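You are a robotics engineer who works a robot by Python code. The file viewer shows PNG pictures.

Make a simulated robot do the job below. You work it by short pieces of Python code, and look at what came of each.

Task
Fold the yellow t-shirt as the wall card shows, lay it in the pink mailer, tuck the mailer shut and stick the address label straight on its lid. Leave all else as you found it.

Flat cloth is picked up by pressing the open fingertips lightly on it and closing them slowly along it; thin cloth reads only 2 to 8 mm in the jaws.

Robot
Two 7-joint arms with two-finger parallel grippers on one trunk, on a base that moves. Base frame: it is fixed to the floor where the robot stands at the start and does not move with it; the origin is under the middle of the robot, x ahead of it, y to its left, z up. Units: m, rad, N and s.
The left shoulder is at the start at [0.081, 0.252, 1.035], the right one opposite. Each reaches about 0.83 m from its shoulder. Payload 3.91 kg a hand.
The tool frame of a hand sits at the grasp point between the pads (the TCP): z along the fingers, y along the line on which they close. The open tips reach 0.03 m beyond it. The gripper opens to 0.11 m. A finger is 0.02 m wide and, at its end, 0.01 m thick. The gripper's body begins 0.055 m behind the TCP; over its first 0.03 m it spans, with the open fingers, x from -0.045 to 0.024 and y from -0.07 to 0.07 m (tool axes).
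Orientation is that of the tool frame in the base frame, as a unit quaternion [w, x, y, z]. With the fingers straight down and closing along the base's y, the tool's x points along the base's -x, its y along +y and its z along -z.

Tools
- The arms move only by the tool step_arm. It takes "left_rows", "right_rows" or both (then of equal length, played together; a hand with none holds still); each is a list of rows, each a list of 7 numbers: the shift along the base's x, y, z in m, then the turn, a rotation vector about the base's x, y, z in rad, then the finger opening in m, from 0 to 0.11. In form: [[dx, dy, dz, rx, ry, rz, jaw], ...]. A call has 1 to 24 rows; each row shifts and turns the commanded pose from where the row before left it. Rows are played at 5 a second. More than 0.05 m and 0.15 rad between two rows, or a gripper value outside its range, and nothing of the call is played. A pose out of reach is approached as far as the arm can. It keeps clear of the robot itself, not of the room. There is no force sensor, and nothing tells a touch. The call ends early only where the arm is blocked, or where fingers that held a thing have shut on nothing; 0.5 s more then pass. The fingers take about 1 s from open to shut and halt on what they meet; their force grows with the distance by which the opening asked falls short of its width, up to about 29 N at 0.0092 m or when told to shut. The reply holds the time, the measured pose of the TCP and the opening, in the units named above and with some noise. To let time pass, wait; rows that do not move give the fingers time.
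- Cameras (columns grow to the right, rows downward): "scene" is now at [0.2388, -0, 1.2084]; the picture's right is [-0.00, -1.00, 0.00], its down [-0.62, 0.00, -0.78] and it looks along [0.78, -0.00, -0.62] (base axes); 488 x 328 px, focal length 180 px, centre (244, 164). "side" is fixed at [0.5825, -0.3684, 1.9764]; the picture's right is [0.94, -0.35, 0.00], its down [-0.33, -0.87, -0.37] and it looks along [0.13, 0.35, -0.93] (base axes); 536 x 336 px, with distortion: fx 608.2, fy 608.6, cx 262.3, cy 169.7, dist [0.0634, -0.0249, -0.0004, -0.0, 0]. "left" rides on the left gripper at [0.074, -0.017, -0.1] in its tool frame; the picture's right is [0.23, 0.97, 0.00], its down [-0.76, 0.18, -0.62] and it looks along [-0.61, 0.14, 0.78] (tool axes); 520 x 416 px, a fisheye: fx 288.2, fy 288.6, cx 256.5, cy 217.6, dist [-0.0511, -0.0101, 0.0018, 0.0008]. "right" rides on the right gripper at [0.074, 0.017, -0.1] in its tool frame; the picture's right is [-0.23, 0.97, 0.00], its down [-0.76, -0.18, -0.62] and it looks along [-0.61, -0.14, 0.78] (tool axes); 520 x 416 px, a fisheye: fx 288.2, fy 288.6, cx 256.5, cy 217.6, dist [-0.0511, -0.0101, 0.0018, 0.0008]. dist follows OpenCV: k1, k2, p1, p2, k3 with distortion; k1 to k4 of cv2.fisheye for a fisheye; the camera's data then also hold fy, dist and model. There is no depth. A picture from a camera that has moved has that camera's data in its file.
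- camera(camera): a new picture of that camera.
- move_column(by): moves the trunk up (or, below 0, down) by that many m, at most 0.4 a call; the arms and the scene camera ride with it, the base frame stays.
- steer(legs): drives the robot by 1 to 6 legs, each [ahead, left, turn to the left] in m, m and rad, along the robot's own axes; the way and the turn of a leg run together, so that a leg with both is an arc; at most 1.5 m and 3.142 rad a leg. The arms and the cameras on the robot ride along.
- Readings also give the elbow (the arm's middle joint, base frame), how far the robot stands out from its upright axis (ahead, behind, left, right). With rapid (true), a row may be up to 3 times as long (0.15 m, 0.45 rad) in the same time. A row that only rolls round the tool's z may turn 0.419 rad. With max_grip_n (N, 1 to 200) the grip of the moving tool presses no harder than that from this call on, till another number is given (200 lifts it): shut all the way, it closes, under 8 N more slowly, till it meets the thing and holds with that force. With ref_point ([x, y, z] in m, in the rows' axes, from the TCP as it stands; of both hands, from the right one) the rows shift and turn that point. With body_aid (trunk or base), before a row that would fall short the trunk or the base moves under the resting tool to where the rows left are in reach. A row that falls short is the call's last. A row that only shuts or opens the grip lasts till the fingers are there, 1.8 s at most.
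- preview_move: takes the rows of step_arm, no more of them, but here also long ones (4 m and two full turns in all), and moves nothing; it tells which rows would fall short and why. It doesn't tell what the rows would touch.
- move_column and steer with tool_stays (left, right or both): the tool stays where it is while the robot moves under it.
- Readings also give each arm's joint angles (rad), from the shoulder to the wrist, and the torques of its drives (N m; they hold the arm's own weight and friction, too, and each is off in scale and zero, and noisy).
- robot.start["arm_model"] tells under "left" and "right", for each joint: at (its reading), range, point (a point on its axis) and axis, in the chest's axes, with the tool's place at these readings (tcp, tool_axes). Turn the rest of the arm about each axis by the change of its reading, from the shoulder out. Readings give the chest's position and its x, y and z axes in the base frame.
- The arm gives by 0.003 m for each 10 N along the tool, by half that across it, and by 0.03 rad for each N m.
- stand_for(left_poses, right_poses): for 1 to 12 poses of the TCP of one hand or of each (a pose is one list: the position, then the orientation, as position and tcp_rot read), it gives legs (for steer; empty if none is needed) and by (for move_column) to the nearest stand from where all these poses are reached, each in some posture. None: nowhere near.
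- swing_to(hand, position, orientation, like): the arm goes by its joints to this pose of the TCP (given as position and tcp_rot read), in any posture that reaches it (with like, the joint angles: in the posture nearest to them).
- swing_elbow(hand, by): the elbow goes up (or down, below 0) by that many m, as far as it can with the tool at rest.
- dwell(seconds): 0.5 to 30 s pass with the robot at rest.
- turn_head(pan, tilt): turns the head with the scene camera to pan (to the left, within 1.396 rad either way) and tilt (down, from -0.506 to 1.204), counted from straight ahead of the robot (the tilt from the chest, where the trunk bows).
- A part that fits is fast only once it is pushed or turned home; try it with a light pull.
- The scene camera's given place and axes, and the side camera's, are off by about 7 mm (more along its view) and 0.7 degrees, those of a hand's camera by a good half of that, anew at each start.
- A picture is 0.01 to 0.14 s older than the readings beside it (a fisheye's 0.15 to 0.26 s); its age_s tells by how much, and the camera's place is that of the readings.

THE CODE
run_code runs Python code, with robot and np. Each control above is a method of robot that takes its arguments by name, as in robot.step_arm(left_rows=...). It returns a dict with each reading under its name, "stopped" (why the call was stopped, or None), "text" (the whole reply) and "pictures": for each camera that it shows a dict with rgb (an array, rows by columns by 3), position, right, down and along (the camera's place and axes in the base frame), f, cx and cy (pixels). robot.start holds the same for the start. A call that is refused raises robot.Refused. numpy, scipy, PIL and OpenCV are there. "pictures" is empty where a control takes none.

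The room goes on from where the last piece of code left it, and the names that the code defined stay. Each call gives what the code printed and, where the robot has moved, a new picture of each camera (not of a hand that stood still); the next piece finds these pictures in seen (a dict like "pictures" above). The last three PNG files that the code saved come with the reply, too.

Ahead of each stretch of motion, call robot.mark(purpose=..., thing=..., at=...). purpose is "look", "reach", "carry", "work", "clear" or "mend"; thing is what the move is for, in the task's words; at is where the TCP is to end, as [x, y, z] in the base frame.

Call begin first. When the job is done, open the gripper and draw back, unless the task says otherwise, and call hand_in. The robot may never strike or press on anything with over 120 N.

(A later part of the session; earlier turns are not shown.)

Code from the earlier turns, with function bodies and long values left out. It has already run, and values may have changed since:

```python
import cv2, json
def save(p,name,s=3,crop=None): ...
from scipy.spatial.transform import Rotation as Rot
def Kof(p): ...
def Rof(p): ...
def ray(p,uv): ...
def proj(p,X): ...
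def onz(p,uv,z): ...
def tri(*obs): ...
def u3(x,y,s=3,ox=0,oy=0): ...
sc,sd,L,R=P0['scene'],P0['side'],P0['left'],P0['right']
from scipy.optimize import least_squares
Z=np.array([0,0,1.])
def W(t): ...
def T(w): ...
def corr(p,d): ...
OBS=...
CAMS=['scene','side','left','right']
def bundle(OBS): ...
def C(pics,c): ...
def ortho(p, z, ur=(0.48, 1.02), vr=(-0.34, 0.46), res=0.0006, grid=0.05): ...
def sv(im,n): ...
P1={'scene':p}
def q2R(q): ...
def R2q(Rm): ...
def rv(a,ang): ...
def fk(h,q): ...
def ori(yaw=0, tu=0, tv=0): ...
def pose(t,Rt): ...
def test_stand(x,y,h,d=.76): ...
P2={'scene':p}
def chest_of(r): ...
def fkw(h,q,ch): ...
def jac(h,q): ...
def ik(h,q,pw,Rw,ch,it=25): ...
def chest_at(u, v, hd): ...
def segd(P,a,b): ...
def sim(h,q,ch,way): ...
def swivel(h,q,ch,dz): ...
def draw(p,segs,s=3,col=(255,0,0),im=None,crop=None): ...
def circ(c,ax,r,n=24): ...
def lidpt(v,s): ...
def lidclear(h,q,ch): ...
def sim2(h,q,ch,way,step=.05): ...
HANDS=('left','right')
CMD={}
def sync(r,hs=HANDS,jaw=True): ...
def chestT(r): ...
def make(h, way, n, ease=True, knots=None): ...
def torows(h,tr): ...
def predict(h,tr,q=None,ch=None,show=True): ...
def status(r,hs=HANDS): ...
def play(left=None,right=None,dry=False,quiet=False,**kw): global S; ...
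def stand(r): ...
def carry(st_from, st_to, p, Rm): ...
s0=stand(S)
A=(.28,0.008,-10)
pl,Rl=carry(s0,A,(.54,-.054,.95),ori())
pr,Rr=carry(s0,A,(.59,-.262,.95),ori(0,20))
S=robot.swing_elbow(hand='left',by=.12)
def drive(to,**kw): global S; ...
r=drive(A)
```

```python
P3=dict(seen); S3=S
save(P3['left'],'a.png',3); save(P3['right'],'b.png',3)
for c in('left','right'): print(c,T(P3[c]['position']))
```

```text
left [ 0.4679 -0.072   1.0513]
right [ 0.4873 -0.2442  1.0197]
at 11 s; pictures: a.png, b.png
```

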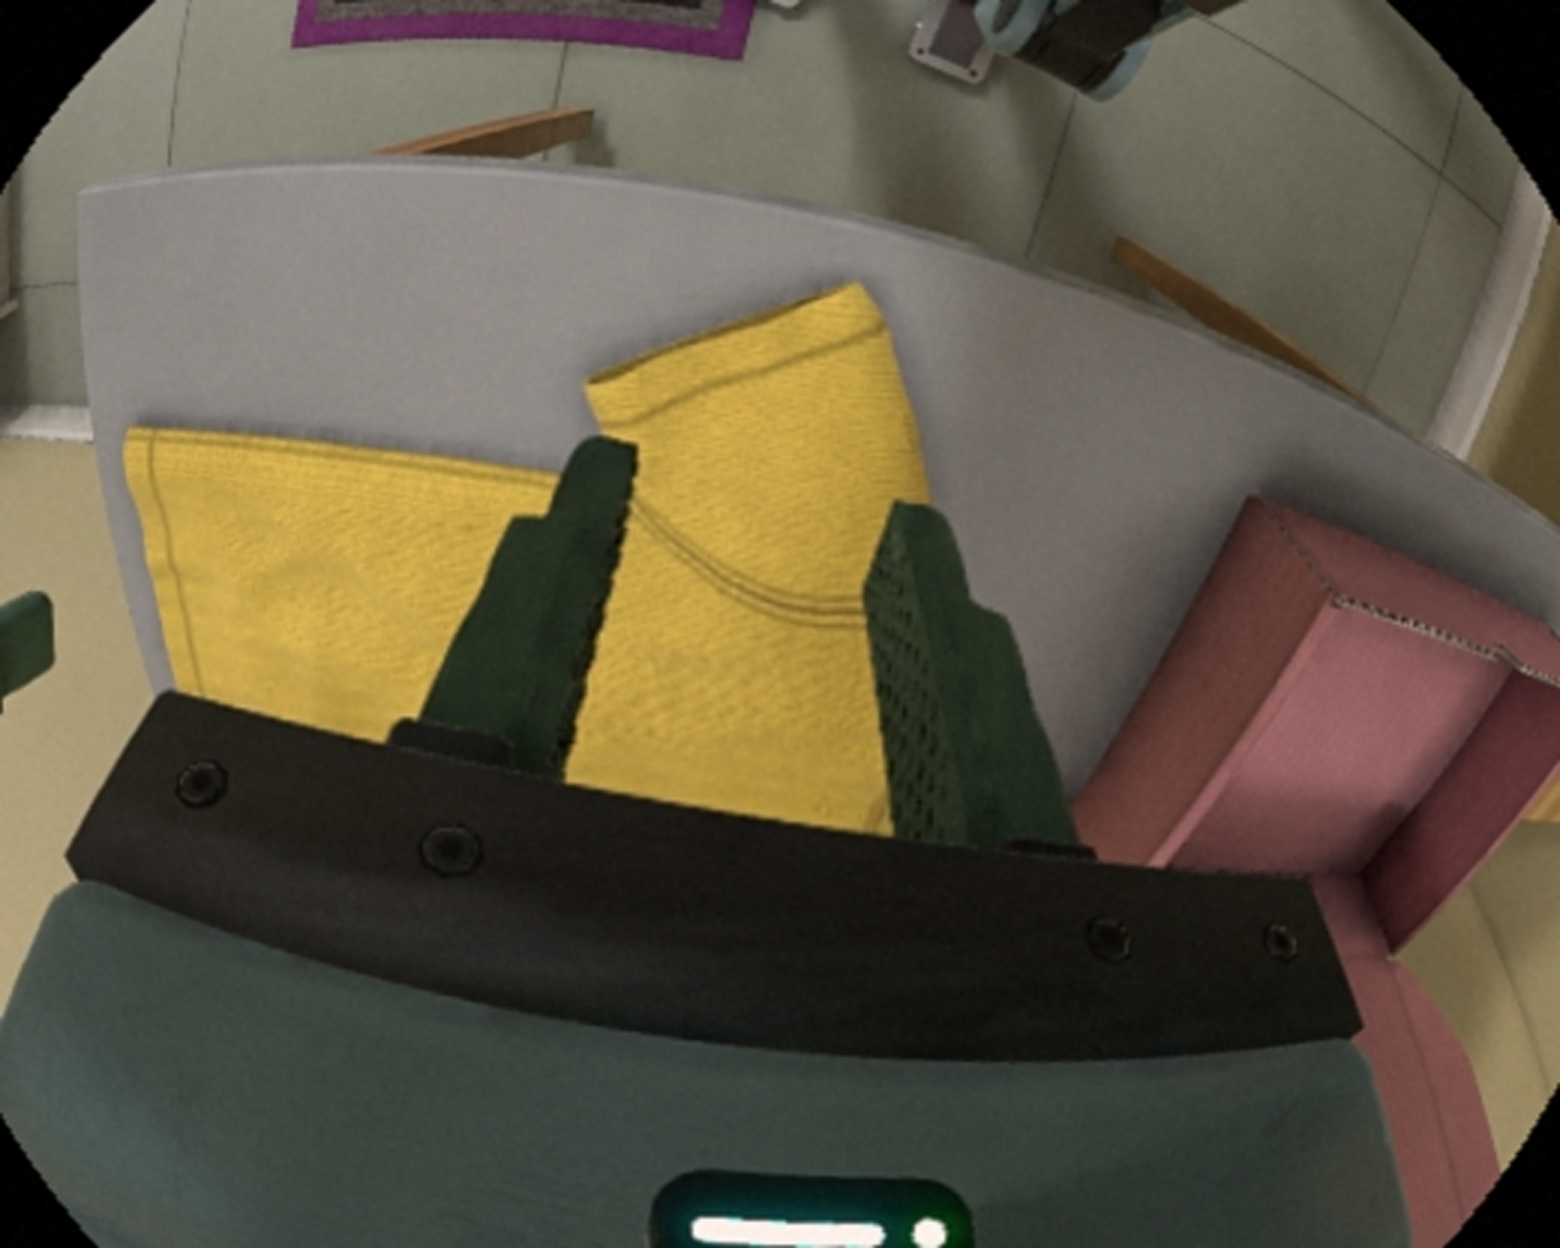

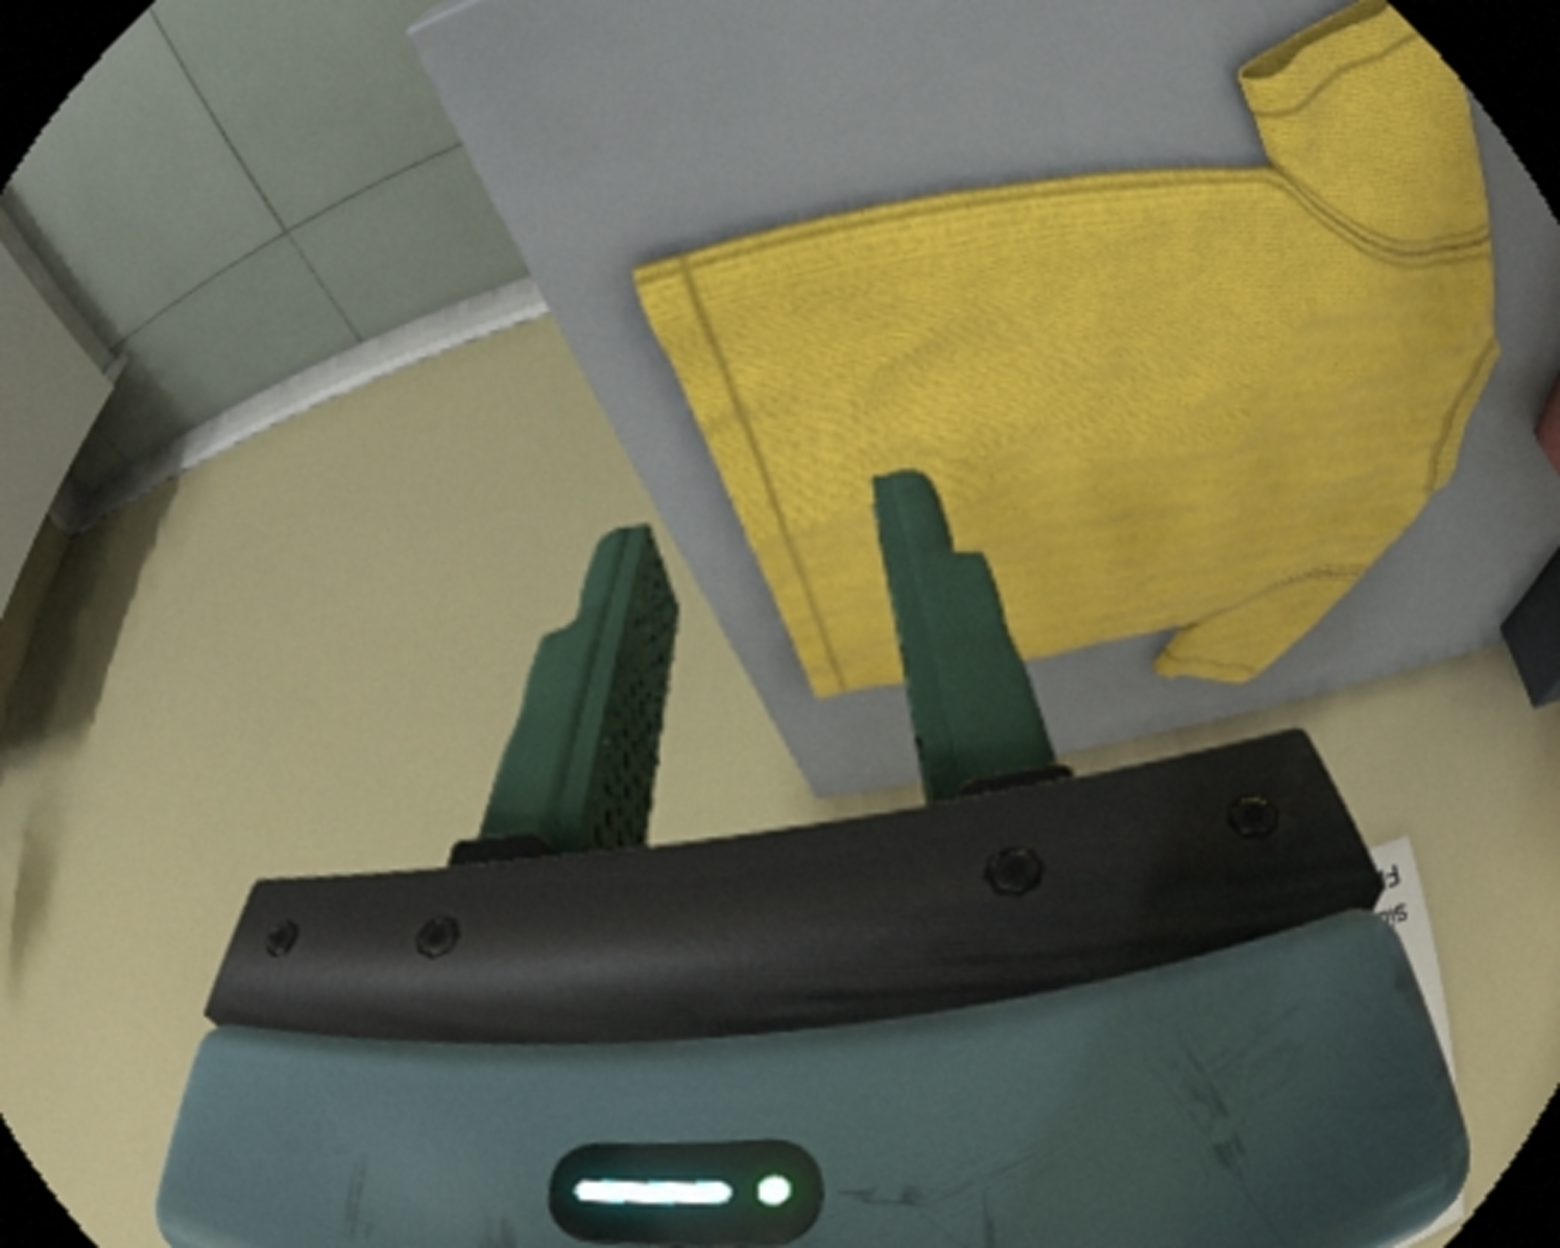

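```python
L3,R3=P3['left'],P3['right']; sc1,sc2=P1['scene'],P2['scene']
OD={n:[t,list(o)] for n,t,o in OBS}
OD['tFR'][1]=[('right',R,u3(199,446)),('left',L3,u3(80,193)),('right',R3,u3(411,34)),('scene',sc2,u3(1135,581))]
OD['bFRt'][1]+=[('left',L3,u3(1335,600))]
OD['bFRb'][1]+=[('left',L3,u3(1252,496)),('scene',sc1,u3(808,391)),('scene',sc2,u3(785,443))]
OD['bBLt'][1]+=[('left',L3,u3(1392,957))]
OD['slvA'][1]+=[('left',L3,u3(858,283))]
OD['slvB'][1]+=[('left',L3,u3(584,383)),('right',R3,u3(1239,72))]
OD['hemN'][1]+=[('left',L3,u3(126,429)),('right',R3,u3(633,269)),('scene',sc2,u3(1114,505))]
OD['colN'][1]+=[('right',R3,u3(1499,350))]
OD['colF'][1]+=[('right',R3,u3(1452,480))]
OD['hemF']=[2,[('right',R3,u3(815,697)),('scene',sc2,u3(1110,363))]]
OD['slvFA']=[2,[('right',R3,u3(1247,683)),('scene',sc,u3(990,421)),('scene',sc2,u3(947,290))]]
OD['slvFB']=[2,[('right',R3,u3(1155,668)),('scene',sc,u3(1046,446))]]
OD['pitN']=[2,[('right',R3,u3(1271,166)),('right',R,u3(646,657))]]
OD['matc']=[0,[('scene',sc1,u3(864,732)),('left',L,u3(437,29)),('right',R,u3(722,156)),('left',L3,u3(743,59))]]
OD['matd']=[0,[('right',R,u3(302,165)),('left',L3,u3(292,47))]]
DC,ZT,PT=bundle([(n,t,o) for n,(t,o) in OD.items()])
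sv(ortho(C(P3,'right'),ZT+.004),'a.png'); sv(ortho(C(P3,'left'),ZT+.004),'b.png')
def fingers(r,h):
    p=np.array(r[h+'_position']); Rm=q2R(r[h+'_tcp_rot']); g=r[h+'_finger_gap']/2; sg=[]
    for s in(-1,1):
        sg.append([p+Rm@np.array(x) for x in[(.01,s*g,-.03),(.01,s*g,.03),(-.01,s*g,.03),(-.01,s*g,-.03)]])
        sg.append([p+Rm@np.array(x) for x in[(.01,s*g,.03),(.01,s*(g+.01),.03),(.01,s*(g+.01),0)]])
    return sg
ims=[draw(C(P3,h),fingers(S3,h),4,crop=(150,130,370,290),im=draw(P3[h],fingers(S3,h),4,col=(0,0,255),crop=(150,130,370,290))) for h in HANDS]
sv(np.hstack(ims),'c.png')
s3=stand(S3)
for z in(.03,.1,.2):
    print(z,[(rv(Z,-np.radians(s3[2]))@(T(onz(C(P3,'left'),u3(*x),z))-[s3[0],s3[1],0]))[:2].round(3) for x in[(912,55),(985,83),(795,10),(765,3)]])
```

```text
zt 0.7937722483927822 sd 0.002772886657603066
{'scene': array([ 0.0072,  0.0108,  0.0001, -0.0121,  0.004 , -0.0024]), 'side': array([-0.0002,  0.0011,  0.005 , -0.0027, -0.0027, -0.0051]), 'left': array([ 0.    , -0.0018,  0.0101, -0.0003, -0.007 , -0.0102]), 'right': array([ 0.0029, -0.0019, -0.0001,  0.0064, -0.0114, -0.0041])}
tFL [0.5039 0.4255 0.7928] [(-0.5, 0.1), (-0.4, 0.6), (-0.5, 1.3), (2.1, -0.2)]
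tFR [ 0.5147 -0.3282  0.792 ] [(-1.3, 1.0), (-0.6, -0.3), (0.4, -0.5), (0.5, -0.4)]
bFLt [0.5551 0.3685 0.8552] [(-0.4, -0.7), (0.9, -0.1), (-0.3, -0.3), (0.7, -0.3)]
bFRt [0.5554 0.1245 0.8583] [(0.4, -0.3), (-0.5, 0.4), (0.4, 0.7), (0.0, -0.2)]
bFRb [0.5551 0.1224 0.7952] [(0.3, 0.5), (2.1, -0.4), (0.3, -0.0), (0.7, -0.6), (-0.4, -0.0), (0.6, -0.3), (0.1, 0.4)]
bFLb [0.5523 0.3675 0.7939] [(0.4, 0.6), (0.0, 0.6), (-0.0, -0.6)]
bBRt [0.7544 0.1286 0.8605] [(-0.3, -0.1), (-0.0, 0.2)]
bBLt [0.7531 0.3678 0.8593] [(0.6, -0.8), (0.1, -0.1), (0.2, -0.4)]
colN [0.6971 0.0595 0.7952] [(-0.0, -0.1), (-0.1, 0.0), (-0.1, -0.1), (0.1, 0.2)]
colF [0.7871 0.0602 0.7967] [(-0.3, 0.5), (-0.3, -0.5), (-0.4, 0.2), (-0.6, 0.1)]
slvA [ 0.5264 -0.0358  0.7972] [(-1.3, -0.3), (-0.7, -0.1), (0.1, -0.1)]
slvB [ 0.5745 -0.1085  0.7976] [(0.3, -0.1), (-0.2, -1.4), (0.4, -0.2), (-0.1, 1.6)]
hemN [ 0.6128 -0.2978  0.7977] [(0.1, 0.7), (-0.4, -0.2), (0.5, -0.6), (0.1, 0.9), (-0.5, -0.6)]
teal [0.3572 0.5836 0.77  ] [(0.4, 0.5), (-0.2, -0.1), (0.1, 0.3)]
hemF [ 0.8802 -0.2964  0.7966] [(0.1, -0.1), (0.5, -0.1)]
slvFA [ 0.9605 -0.0332  0.799 ] [(-0.4, -0.1), (-0.8, 0.3), (-0.1, -0.2)]
slvFB [ 0.9187 -0.1047  0.7975] [(-0.1, 0.2), (-0.5, 0.9)]
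pitN [ 0.6078 -0.094   0.7965] [(0.0, -0.0), (-0.1, 0.0)]
matc [ 0.4478 -0.1226  0.0111] [(-0.2, -0.0), (0.0, 0.5), (0.2, 0.2), (-0.4, -0.9)]
matd [ 0.4598 -0.7622 -0.0736] [(-0.1, 0.0), (0.1, -0.0)]
0.03 [array([0.103, 0.07 ]), array([0.094, 0.159]), array([ 0.108, -0.07 ]), array([ 0.112, -0.104])]
0.1 [array([0.11 , 0.062]), array([0.101, 0.145]), array([ 0.114, -0.068]), array([ 0.118, -0.1  ])]
0.2 [array([0.119, 0.051]), array([0.112, 0.125]), array([ 0.123, -0.066]), array([ 0.127, -0.094])]
at 11 s; pictures: a.png, b.png, c.png
```

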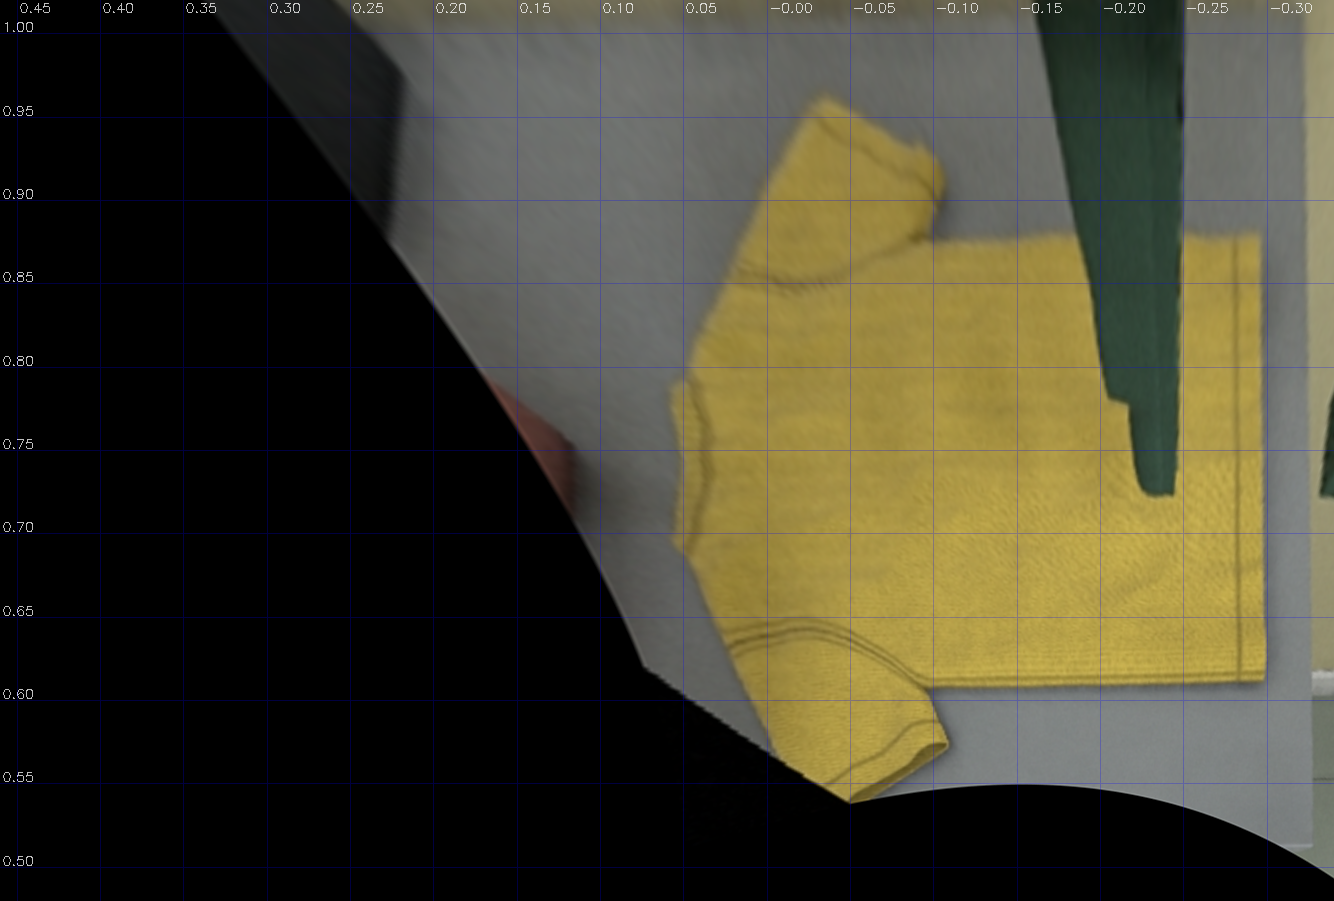

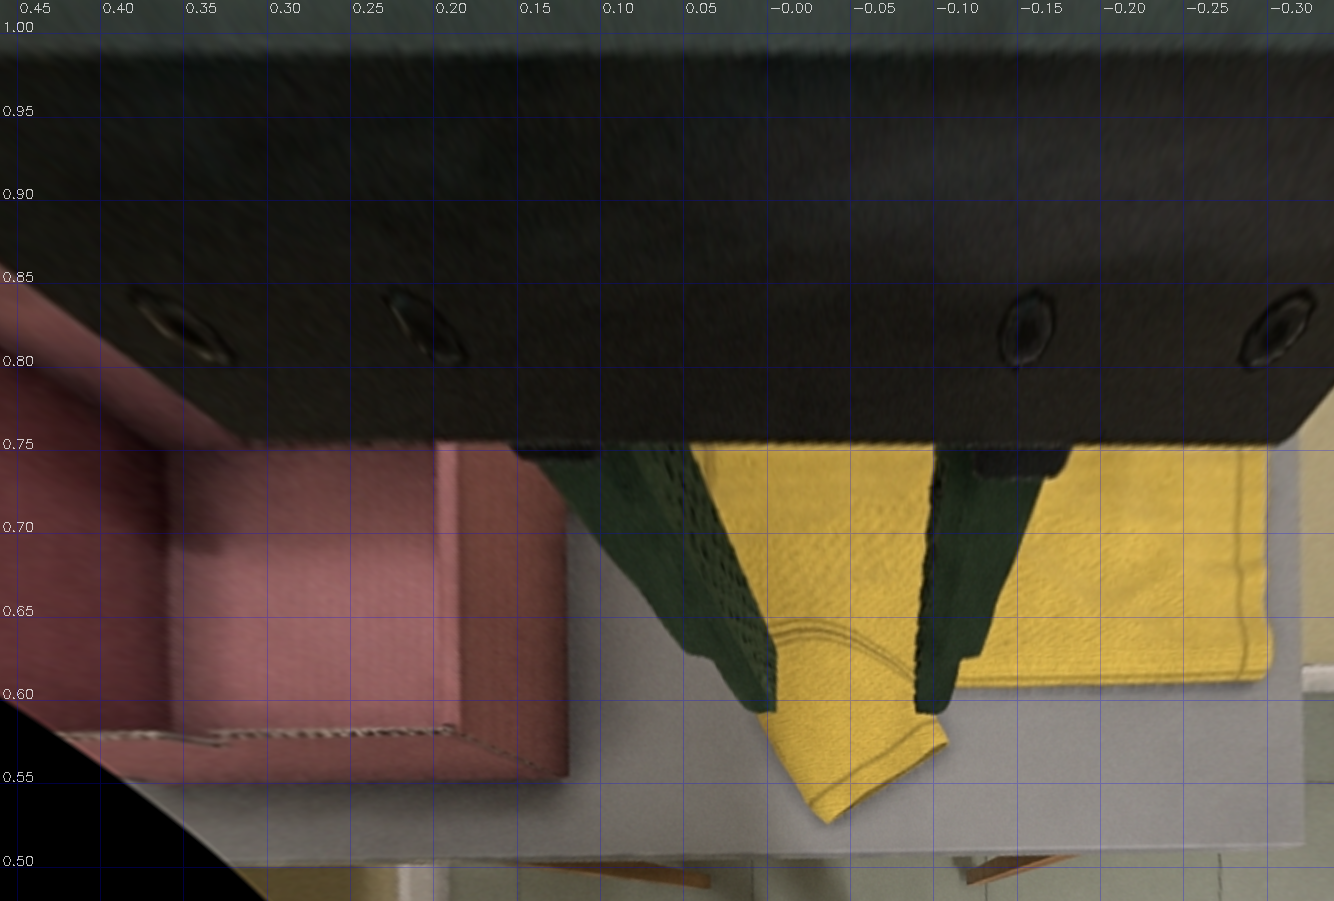

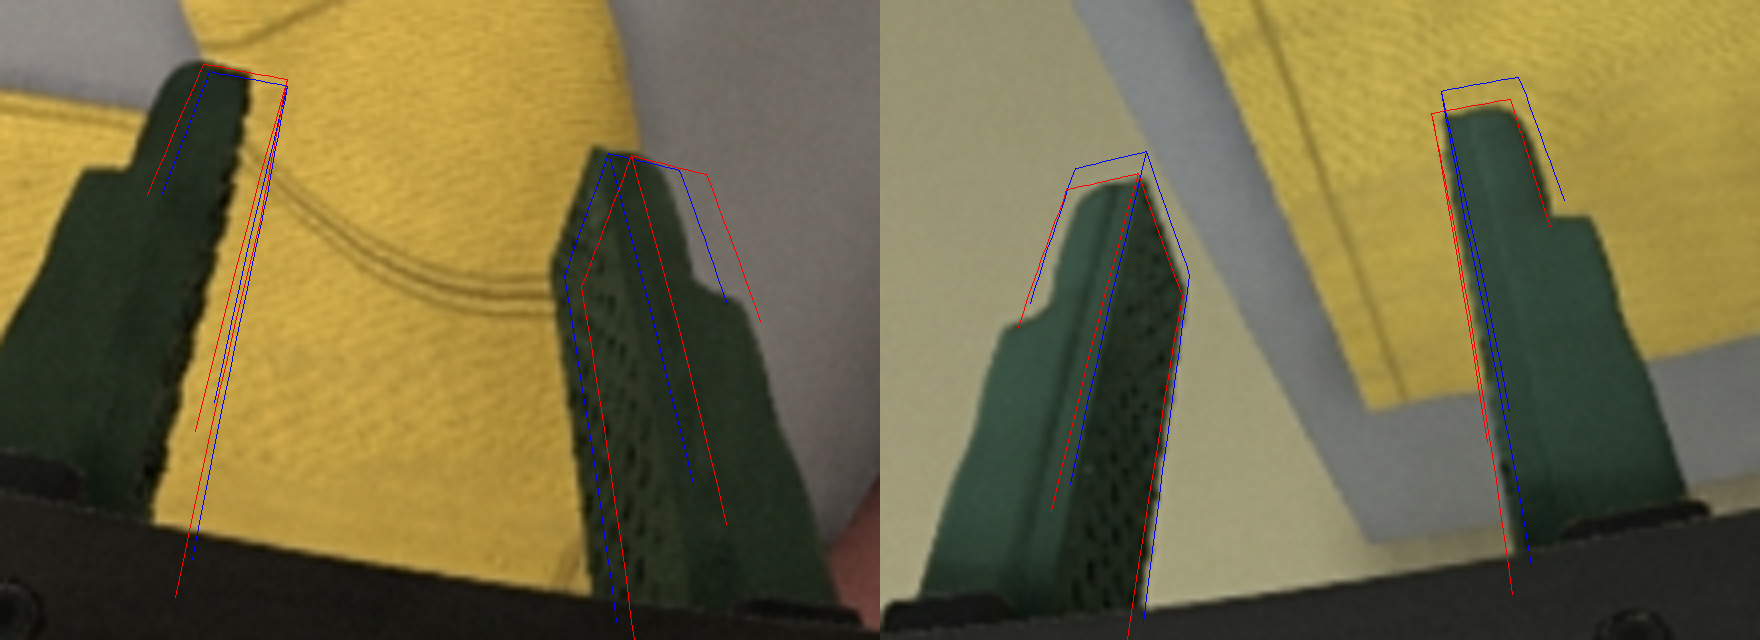

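```python
def toolcam(r,h,p):
    Rm=q2R(r[h+'_tcp_rot']); q=dict(p); q['position']=Rm.T@(p['position']-np.array(r[h+'_position']))
    for k in('right','down','along'): q[k]=Rm.T@p[k]
    return q
TC={h:toolcam(S3,h,P3[h]) for h in HANDS}
FO={'left':[((.01,-.055,.03),(443,410)),((-.01,-.055,.03),(440,503)),((.01,.055,.03),(1068,547)),((-.01,.055,.03),(1035,607)),((.01,-.021,.03),(637,445)),((.01,.021,.03),(895,500)),((-.01,.021,.03),(864,585))],
'right':[((.01,-.055,.03),(473,567)),((-.01,-.055,.03),(511,640)),((.01,.055,.03),(1071,447)),((-.01,.055,.03),(1075,535)),((.01,-.0192,.03),(648,523)),((-.01,-.0192,.03),(679,607)),((.01,.0192,.03),(874,477))]}
SCR={'left':[(202,782),(451,849),(1108,939),(1280,942)],'right':[(282,937),(437,936),(1015,870),(1253,817)]}
def shiftcam(p,d):
    q=dict(p); q['position']=p['position']+d[:3]; Rr=Rot.from_rotvec(d[3:]).as_matrix()
    for k in('right','down','along'): q[k]=Rr@p[k]
    return q
def bundle2(OD):
    names=list(OD); X0=[tri(*[(p,uv) for c,p,uv in OD[n][1]])[0] for n in names]
    views=[]
    for n in names:
        for c,p,uv in OD[n][1]:
            if c!='side' and not any(p is v for v in views): views.append(p)
    vi=lambda p:[i for i,v in enumerate(views) if v is p]
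    nv=len(views); o1=25; o2=o1+7; o3=o2+6*nv
    def cams(x):
        D={c:x[6*i:6*i+6] for i,c in enumerate(CAMS)}; E=x[o2:o3].reshape(-1,6); cache={}
        def get(c,p):
            if id(p) not in cache:
                q=corr(p,D[c]); k=vi(p); cache[id(p)]=shiftcam(q,E[k[0]]) if k else q
            return cache[id(p)]
        return D,E,get
    def res(x):
        D,E,get=cams(x); zt=x[24]; g=x[o1:o2]; X=x[o3:].reshape(-1,3); r=[]
        for c in CAMS: r+=list(D[c]/((1 if c in('scene','side') else .6)*np.array([.004,.004,.007,.007,.007,.007])))
        for v,e in zip(views,E): r+=list(e/(np.array([.002]*3+[.004]*3) if v.get('model') else np.array([.0007]*3+[.001]*3)))
        r+=list(g[4:]/.0007)+[(g[0]-.024)/.002]
        for h in HANDS:
            q=corr(TC[h],D[h])
            for Xf,uv in FO[h]: r+=list((proj(q,np.array(Xf)+np.sign(Xf)*g[4:])-u3(*uv))/.7)
            for y,uv in zip([-g[2],-g[3],g[3],g[2]],SCR[h]): r+=list((proj(q,[g[0],y,g[1]])-u3(*uv))/.5)
        for n,Xi in zip(names,X):
            t,o=OD[n]
            for c,p,uv in o: r+=list((proj(get(c,p),Xi)-uv)/.6)
            if t==1: r.append((Xi[2]-zt)/.001)
            if t==2: r.append((Xi[2]-zt-.003)/.002)
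        return np.array(r)
    s=least_squares(res,np.r_[np.zeros(24),.795,.024,-.06,.055,.033,0,0,0,np.zeros(6*nv),np.ravel(X0)],loss='soft_l1')
    D,E,get=cams(s.x); X=s.x[o3:].reshape(-1,3)
    print('zt',s.x[24],'sd',np.sqrt(np.linalg.inv(s.jac.T@s.jac)[24,24]),'g',s.x[o1:o2]); print(D)
    for v,e in zip(views,E): print(T(v['position']),(1000*T(e[:3])).round(1),e[3:])
    for n,Xi in zip(names,X): print(n,T(Xi),max(np.abs(proj(get(c,p),Xi)-uv).max() for c,p,uv in OD[n][1]).round(1))
    return D,s.x[24],{n:T(x) for n,x in zip(names,X)}
OD.pop('matd',None)
DC,ZT,PT=bundle2(OD)
ims=[draw(C(P3,h),fingers(S3,h),4,crop=(150,130,370,290)) for h in HANDS]
sv(np.hstack(ims),'c.png')
for n in('slvA','slvB','hemN'):
    print(n,[(c,T(onz(corr(p,DC[c]),uv,ZT+.003))) for c,p,uv in OD[n][1] if p is L3 or p is R3])
```

```text
zt 0.7997191961200262 sd 0.002524362206106745 g [ 0.0234 -0.0642  0.0452  0.0248 -0.0009  0.001   0.    ]
{'scene': array([ 0.0049,  0.0062, -0.0052, -0.0138,  0.0022,  0.0001]), 'side': array([-0.0004,  0.0005, -0.0012,  0.001 , -0.0046, -0.0064]), 'left': array([ 0.0034,  0.001 ,  0.0035, -0.0023, -0.0012, -0.0083]), 'right': array([ 0.0005, -0.0012, -0.0047,  0.0055, -0.0026, -0.0027])}
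[0.2234 0.0844 1.2084] [-0.1  0.1 -0. ] [0.0001 0.0001 0.0001]
[0.316  0.2941 1.0854] [ 0.5  0.1 -0.3] [-0.0011 -0.0021 -0.0021]
[ 0.3544 -0.0682  1.1128] [-1.4  0.2  2.6] [-0.0001  0.0003  0.0026]
[ 0.4679 -0.072   1.0513] [ 0.4 -1.4 -1.4] [-0.0019  0.0053 -0.0006]
[ 0.4873 -0.2442  1.0197] [2.4 3.2 0.1] [ 0.0005  0.0001 -0.0066]
[0.116  0.0438 1.3925] [ 0.1 -0.1  0.1] [-0.0003 -0.0001  0.    ]
[0.2062 0.0779 1.1806] [-0.1 -0.1 -0.1] [ 0.0001  0.0001 -0.0001]
tFL [0.5009 0.4291 0.7986] 0.8
tFR [ 0.5124 -0.3242  0.7979] 1.2
bFLt [0.5511 0.3712 0.8631] 0.8
bFRt [0.5528 0.1272 0.8634] 0.7
bFRb [0.5523 0.1252 0.8008] 1.9
bFLb [0.5493 0.3711 0.8005] 1.0
bBRt [0.7524 0.1316 0.8654] 0.3
bBLt [0.7507 0.3716 0.8643] 0.6
colN [0.6954 0.0623 0.8004] 0.3
colF [0.7853 0.063  0.8023] 0.6
slvA [ 0.5231 -0.034   0.8032] 0.9
slvB [ 0.5716 -0.1066  0.803 ] 1.5
hemN [ 0.6093 -0.2942  0.8041] 0.6
teal [0.3542 0.586  0.7792] 0.4
hemF [ 0.8757 -0.2932  0.8022] 0.6
slvFA [ 0.9572 -0.0311  0.8051] 0.5
slvFB [ 0.9156 -0.1025  0.8032] 0.6
pitN [ 0.6056 -0.0923  0.8021] 0.4
matc [ 0.4445 -0.1172  0.0127] 0.5
slvA [('left', array([ 0.5243, -0.0312,  0.8027]))]
slvB [('left', array([ 0.5731, -0.1045,  0.8027])), ('right', array([ 0.5679, -0.1093,  0.8027]))]
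hemN [('left', array([ 0.612 , -0.2948,  0.8027])), ('right', array([ 0.6075, -0.2968,  0.8027]))]
at 11 s; pictures: c.png
```

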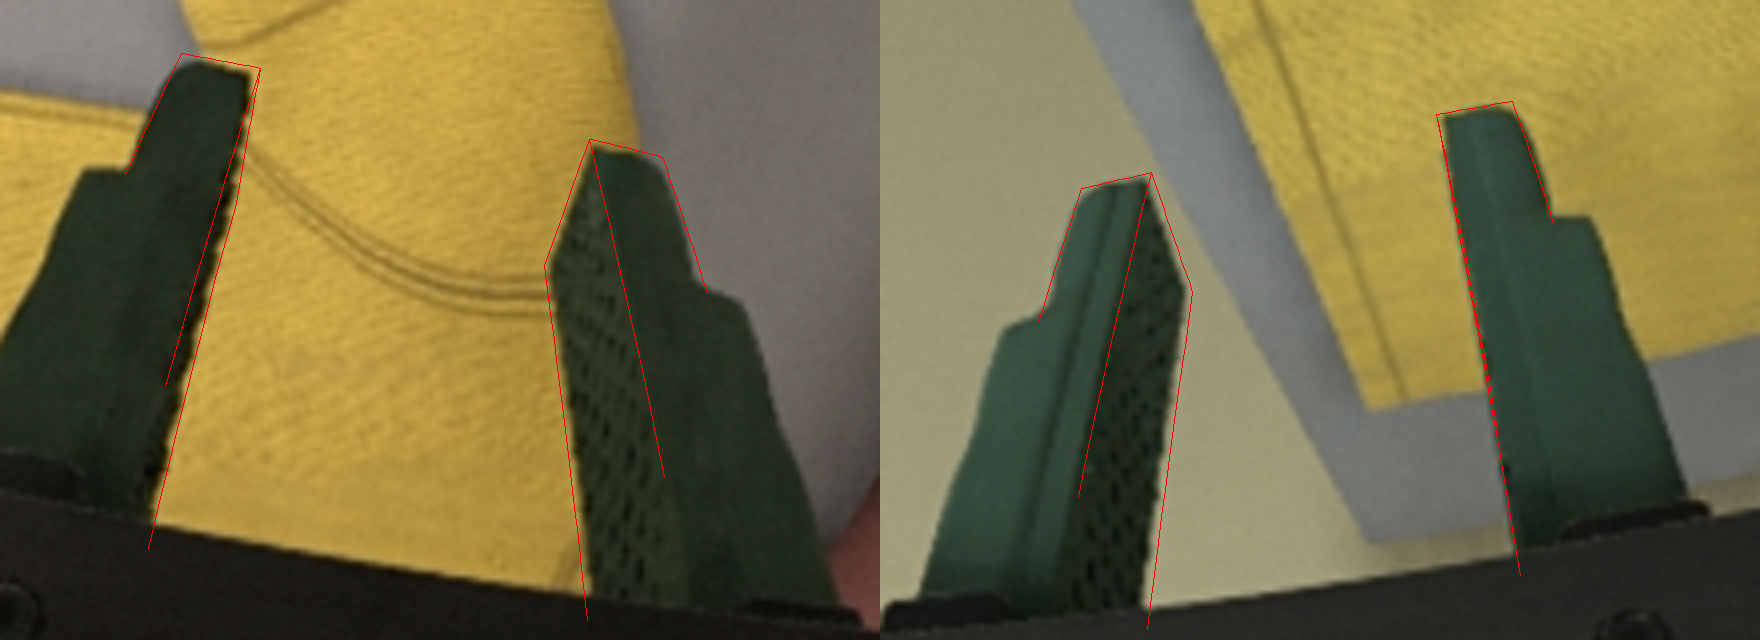

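```python
def force(r,r0,h):
    # change of the outside force on the tool (table frame) from the change of the joint torques
    J=jac(h,r[h+'_joint angles'])[0]; dt=np.array(r[h+'_joint torques'])-np.array(r0[h+'_joint torques'])
    f=-np.linalg.lstsq(J[:3].T,dt,rcond=None)[0]; return (chestT(r)[1]@f).round(1)
tl=make('left',[((.557,-.052,.875),ori(),.042),((.558,-.052,.8375),None,None)],9)
tr=make('right',[((.611,-.268,.875),ori(),.036),((.612,-.268,.8375),None,None)],9)
for h,t in(('left',tl),('right',tr)): predict(h,t)
r0=play(tl,tr)
tl=make('left',[((.558,-.052,.831),None,None)],2); tr=make('right',[((.612,-.268,.831),None,None)],2)
r1=play(tl,tr)
for h in HANDS: print(h,force(r1,r0,h))
def shot(*cs):
    return {c:robot.camera(camera=c)['pictures'][c] for c in cs}
def zoom(pp,name='a.png',s=4,crop=(150,100,370,300)):
    sv(np.hstack([cv2.resize(pp[c]['rgb'][crop[1]:crop[3],crop[0]:crop[2]],None,fx=s,fy=s,interpolation=cv2.INTER_CUBIC) for c in pp]),name)
pp=shot('left','right'); zoom(pp)
```

```text
left q [ 1.96 -0.15 -2.38  1.91 -1.74  0.74 -0.89] err 0.0001 margin 0.19 lid 0.093 step 0.04 elbow [0.66 0.13 1.26]
right q [ 1.7   0.76 -2.1   1.97 -1.92  1.05 -1.99] err 0.0000 margin 0.11 lid 0.296 step 0.09 elbow [ 0.48 -0.5   1.19]
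left [ 0.559  -0.0528  0.8369] off [ 1.  -0.8 -0.6] rot [ 0.2 -0.1 -0. ] gap 0.042 q [ 1.87 -0.07 -2.3   1.9  -1.79  0.87 -0.92] tau [14.44, -0.81, 5.79, -0.59, 0.08, -0.21, -0.01] elb [0.67 0.15 1.23]
right [ 0.6122 -0.2682  0.8371] off [ 0.2 -0.2 -0.4] rot [-0.2 -0.   0.2] gap 0.0354 q [ 1.68  0.76 -2.09  1.97 -1.93  1.07 -2.  ] tau [19.71, 3.6, 3.44, 1.4, 0.03, -0.06, 0.03] elb [ 0.48 -0.5   1.18]
left [ 0.5584 -0.0524  0.8323] off [ 0.4 -0.4  1.3] rot [ 0.1 -0.1 -0. ] gap 0.0421 q [ 1.86 -0.08 -2.3   1.9  -1.8   0.87 -0.92] tau [12.84, -0.91, 4.66, -1.55, 0.09, -0.29, -0.03] elb [0.67 0.15 1.23]
right [ 0.6124 -0.2682  0.831 ] off [ 0.4 -0.2  0. ] rot [-0.3 -0.2  0.2] gap 0.0356 q [ 1.67  0.76 -2.09  1.96 -1.94  1.06 -2.  ] tau [18.35, 2.84, 3.28, 0.96, -0.02, -0.1, 0.03] elb [ 0.48 -0.5   1.18]
left [-0.8  1.8  7.6]
right [-1.6 -1.7  4.9]
at 14 s; pictures: scene, right, left, side, a.png
```

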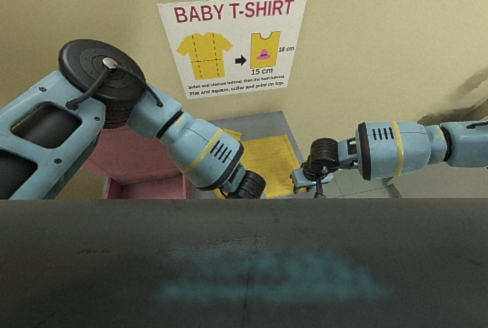

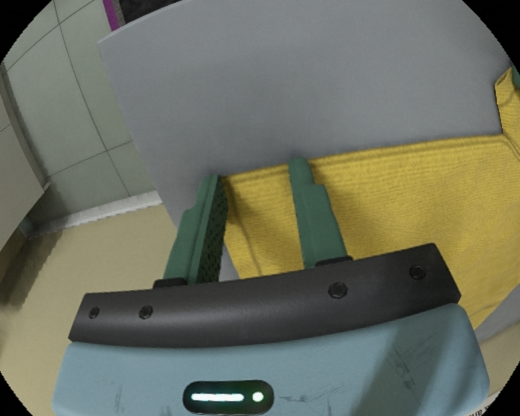

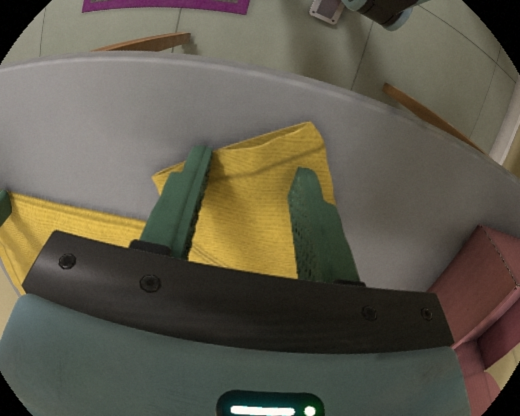

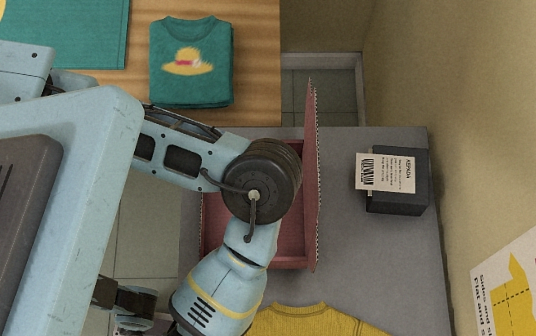

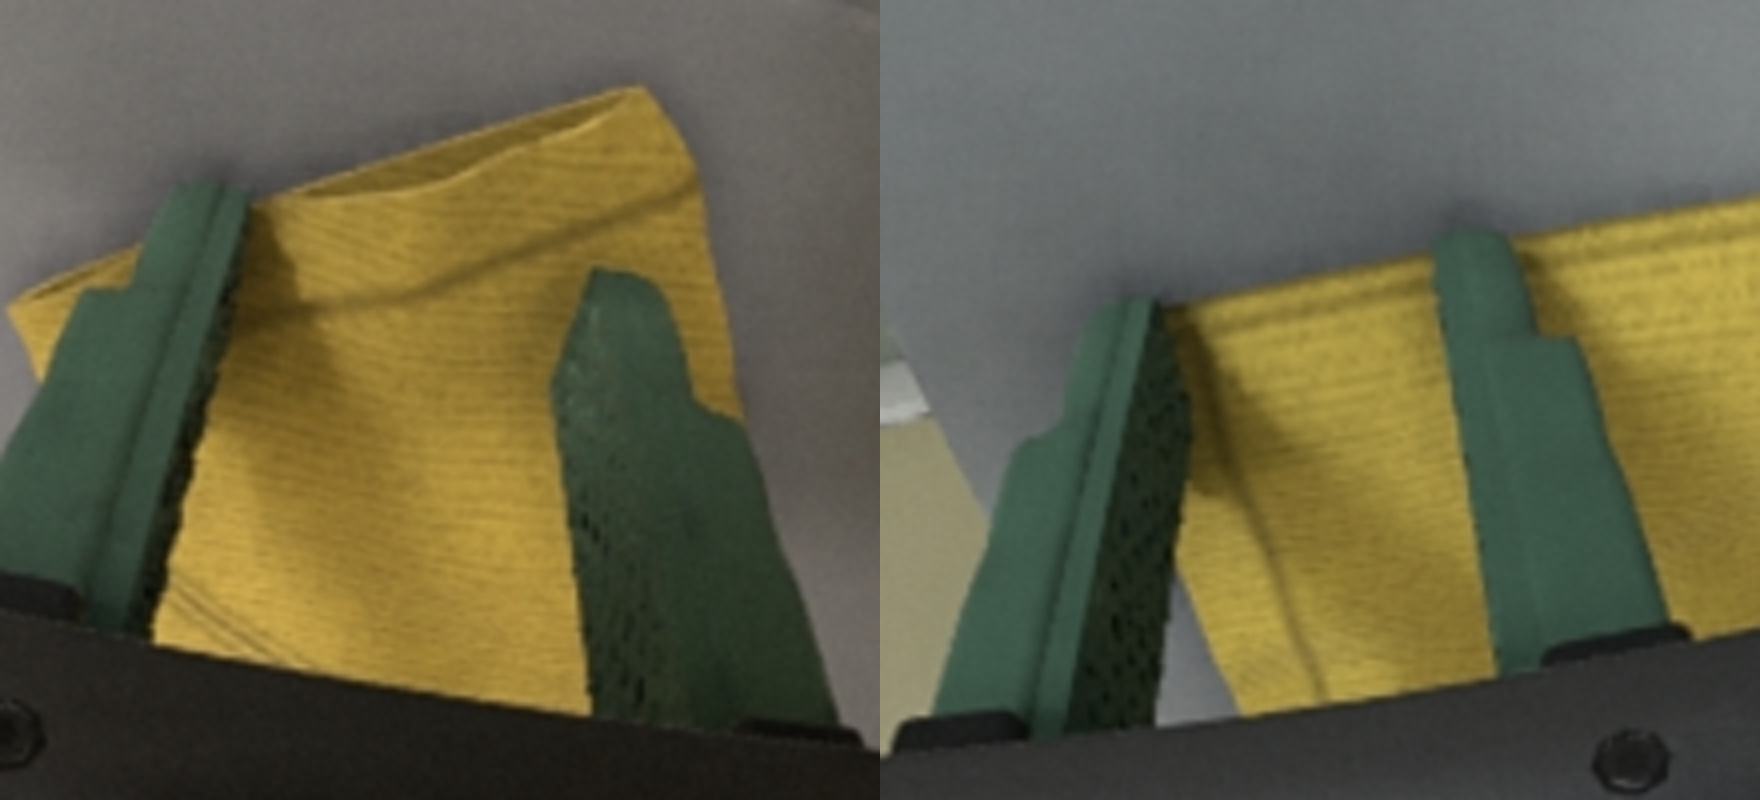

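```python
robot.mark(purpose='work',thing='near side and sleeve of the yellow t-shirt',at=list(W([.76,-.055,.84])))
tl=make('left',[(None,None,0.)],7,ease=False); tr=make('right',[((.612,-.257,.831),None,0.)],7,ease=False)
tl.append(tl[-1]); tr.append(tr[-1])
r2=play(tl,tr)
pp=shot('left','right'); zoom(pp)
```

```text
left [ 0.5587 -0.0527  0.8323] off [ 0.7 -0.7  1.3] rot [-0.2  0.1 -0. ] gap 0.0035 q [ 1.86 -0.07 -2.3   1.9  -1.8   0.86 -0.92] tau [12.58, 0.01, 4.33, -1.03, 0.21, -0.11, -0.1] elb [0.67 0.15 1.23]
right [ 0.6121 -0.2574  0.8311] off [ 0.1 -0.4  0.1] rot [ 0.  -0.2  0.2] gap 0.0029 q [ 1.68  0.73 -2.1   1.96 -1.94  1.05 -1.96] tau [18.62, 2.87, 3.16, 1.09, -0.12, -0.04, 0.09] elb [ 0.49 -0.49  1.18]
at 16 s; pictures: scene, right, left, side, a.png
```

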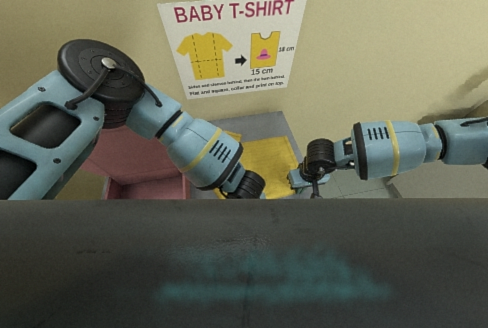

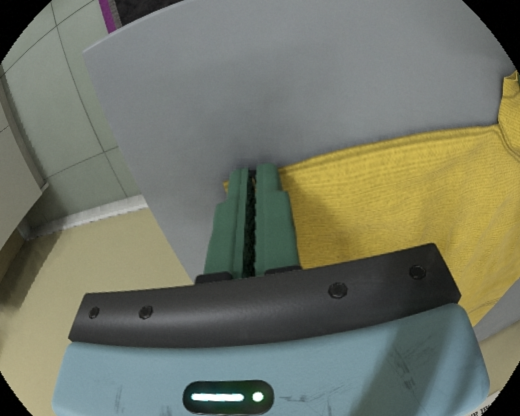

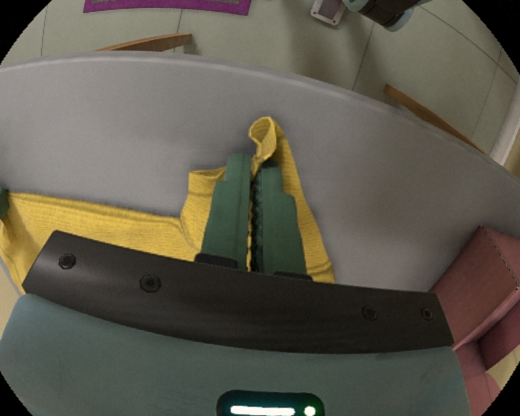

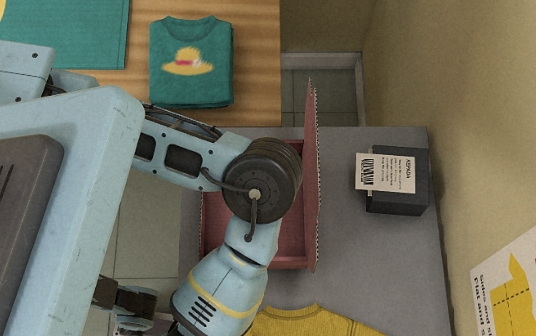

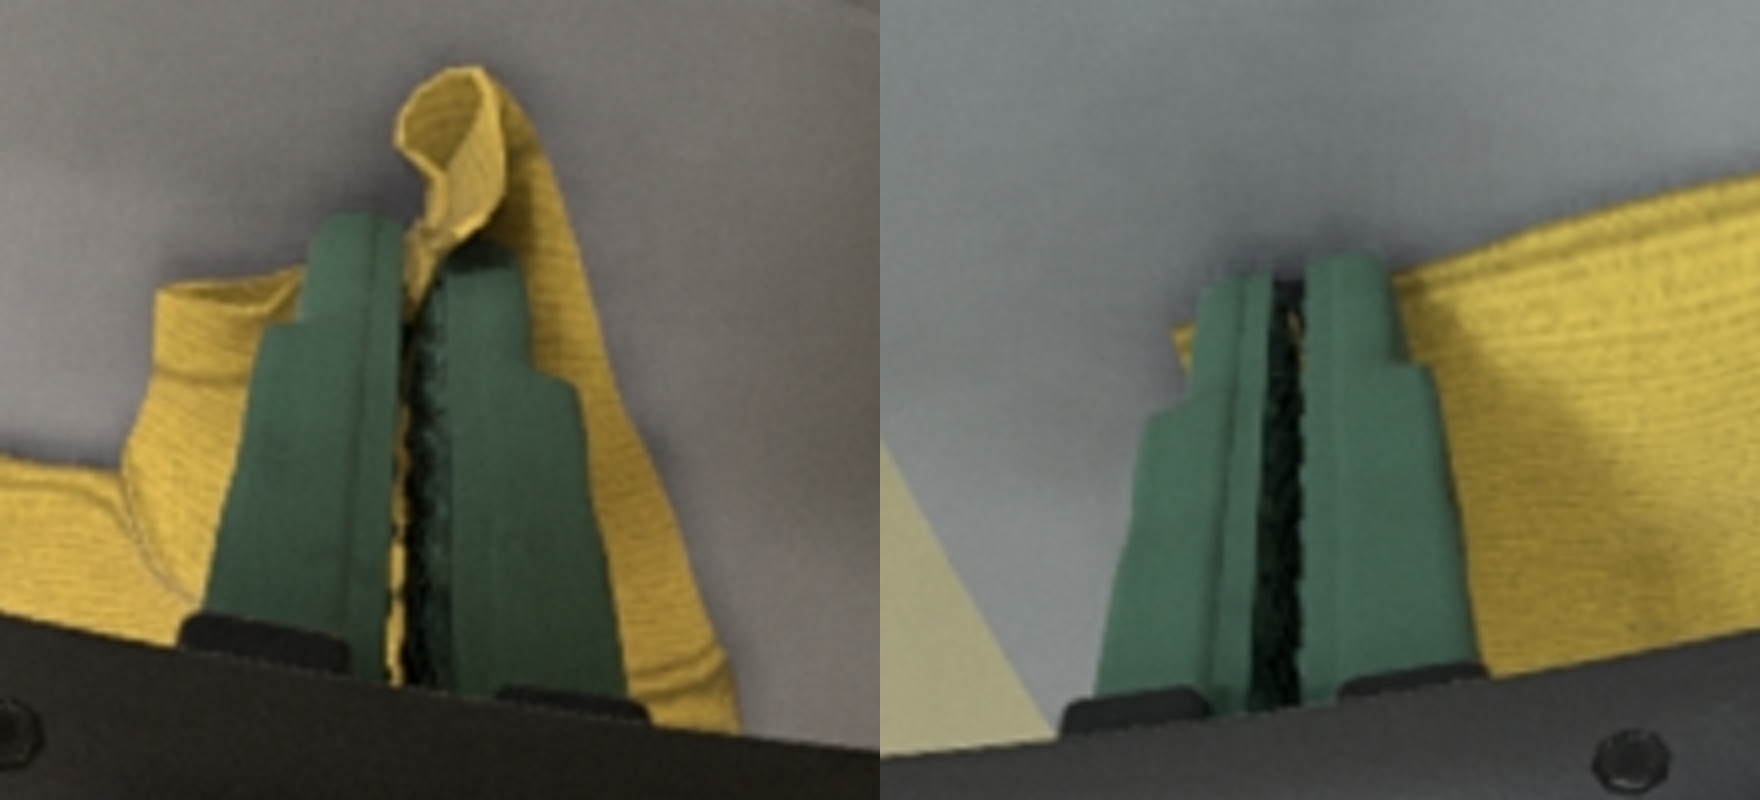

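```python
def top(pp,cs,name,z=.803,ur=(.5,1.0),vr=(-.34,.14),res=.0006):
    sv(np.hstack([ortho(C(pp,c),z,ur,vr,res) for c in cs]),name)
top(seen,['side','scene'],'a.png'); top(seen,['left','right'],'b.png')
def arc(p0,p1,hgt,n=5):
    p0=np.array(p0,float); p1=np.array(p1,float); out=[]
    for a in np.linspace(0,1,n+1)[1:]:
        th=np.pi*a; s=.75*(1-np.cos(th))/2+.25*a; out.append(p0+(p1-p0)*s+Z*hgt*np.sin(th))
    return out
for tu in(0,10,20):
    pts=arc(CMD['left'][0],(.745,-.056,.845),.075,6)
    tl=make('left',[(p,ori(0,tu*(i+1)/6),None) for i,p in enumerate(pts)],16); predict('left',tl)
```

```text
left q [ 1.81  0.06 -2.22  1.37 -1.42  0.94 -1.7 ] err 0.0001 margin 0.27 lid 0.010 step 0.10 elbow [0.68 0.19 1.21]
left q [ 1.87  0.02 -2.31  1.49 -1.65  0.86 -1.42] err 0.0001 margin 0.26 lid 0.028 step 0.08 elbow [0.68 0.18 1.23]
left q [ 1.91 -0.04 -2.38  1.58 -1.9   0.86 -1.12] err 0.0001 margin 0.18 lid 0.046 step 0.06 elbow [0.68 0.16 1.24]
at 16 s; pictures: a.png, b.png
```

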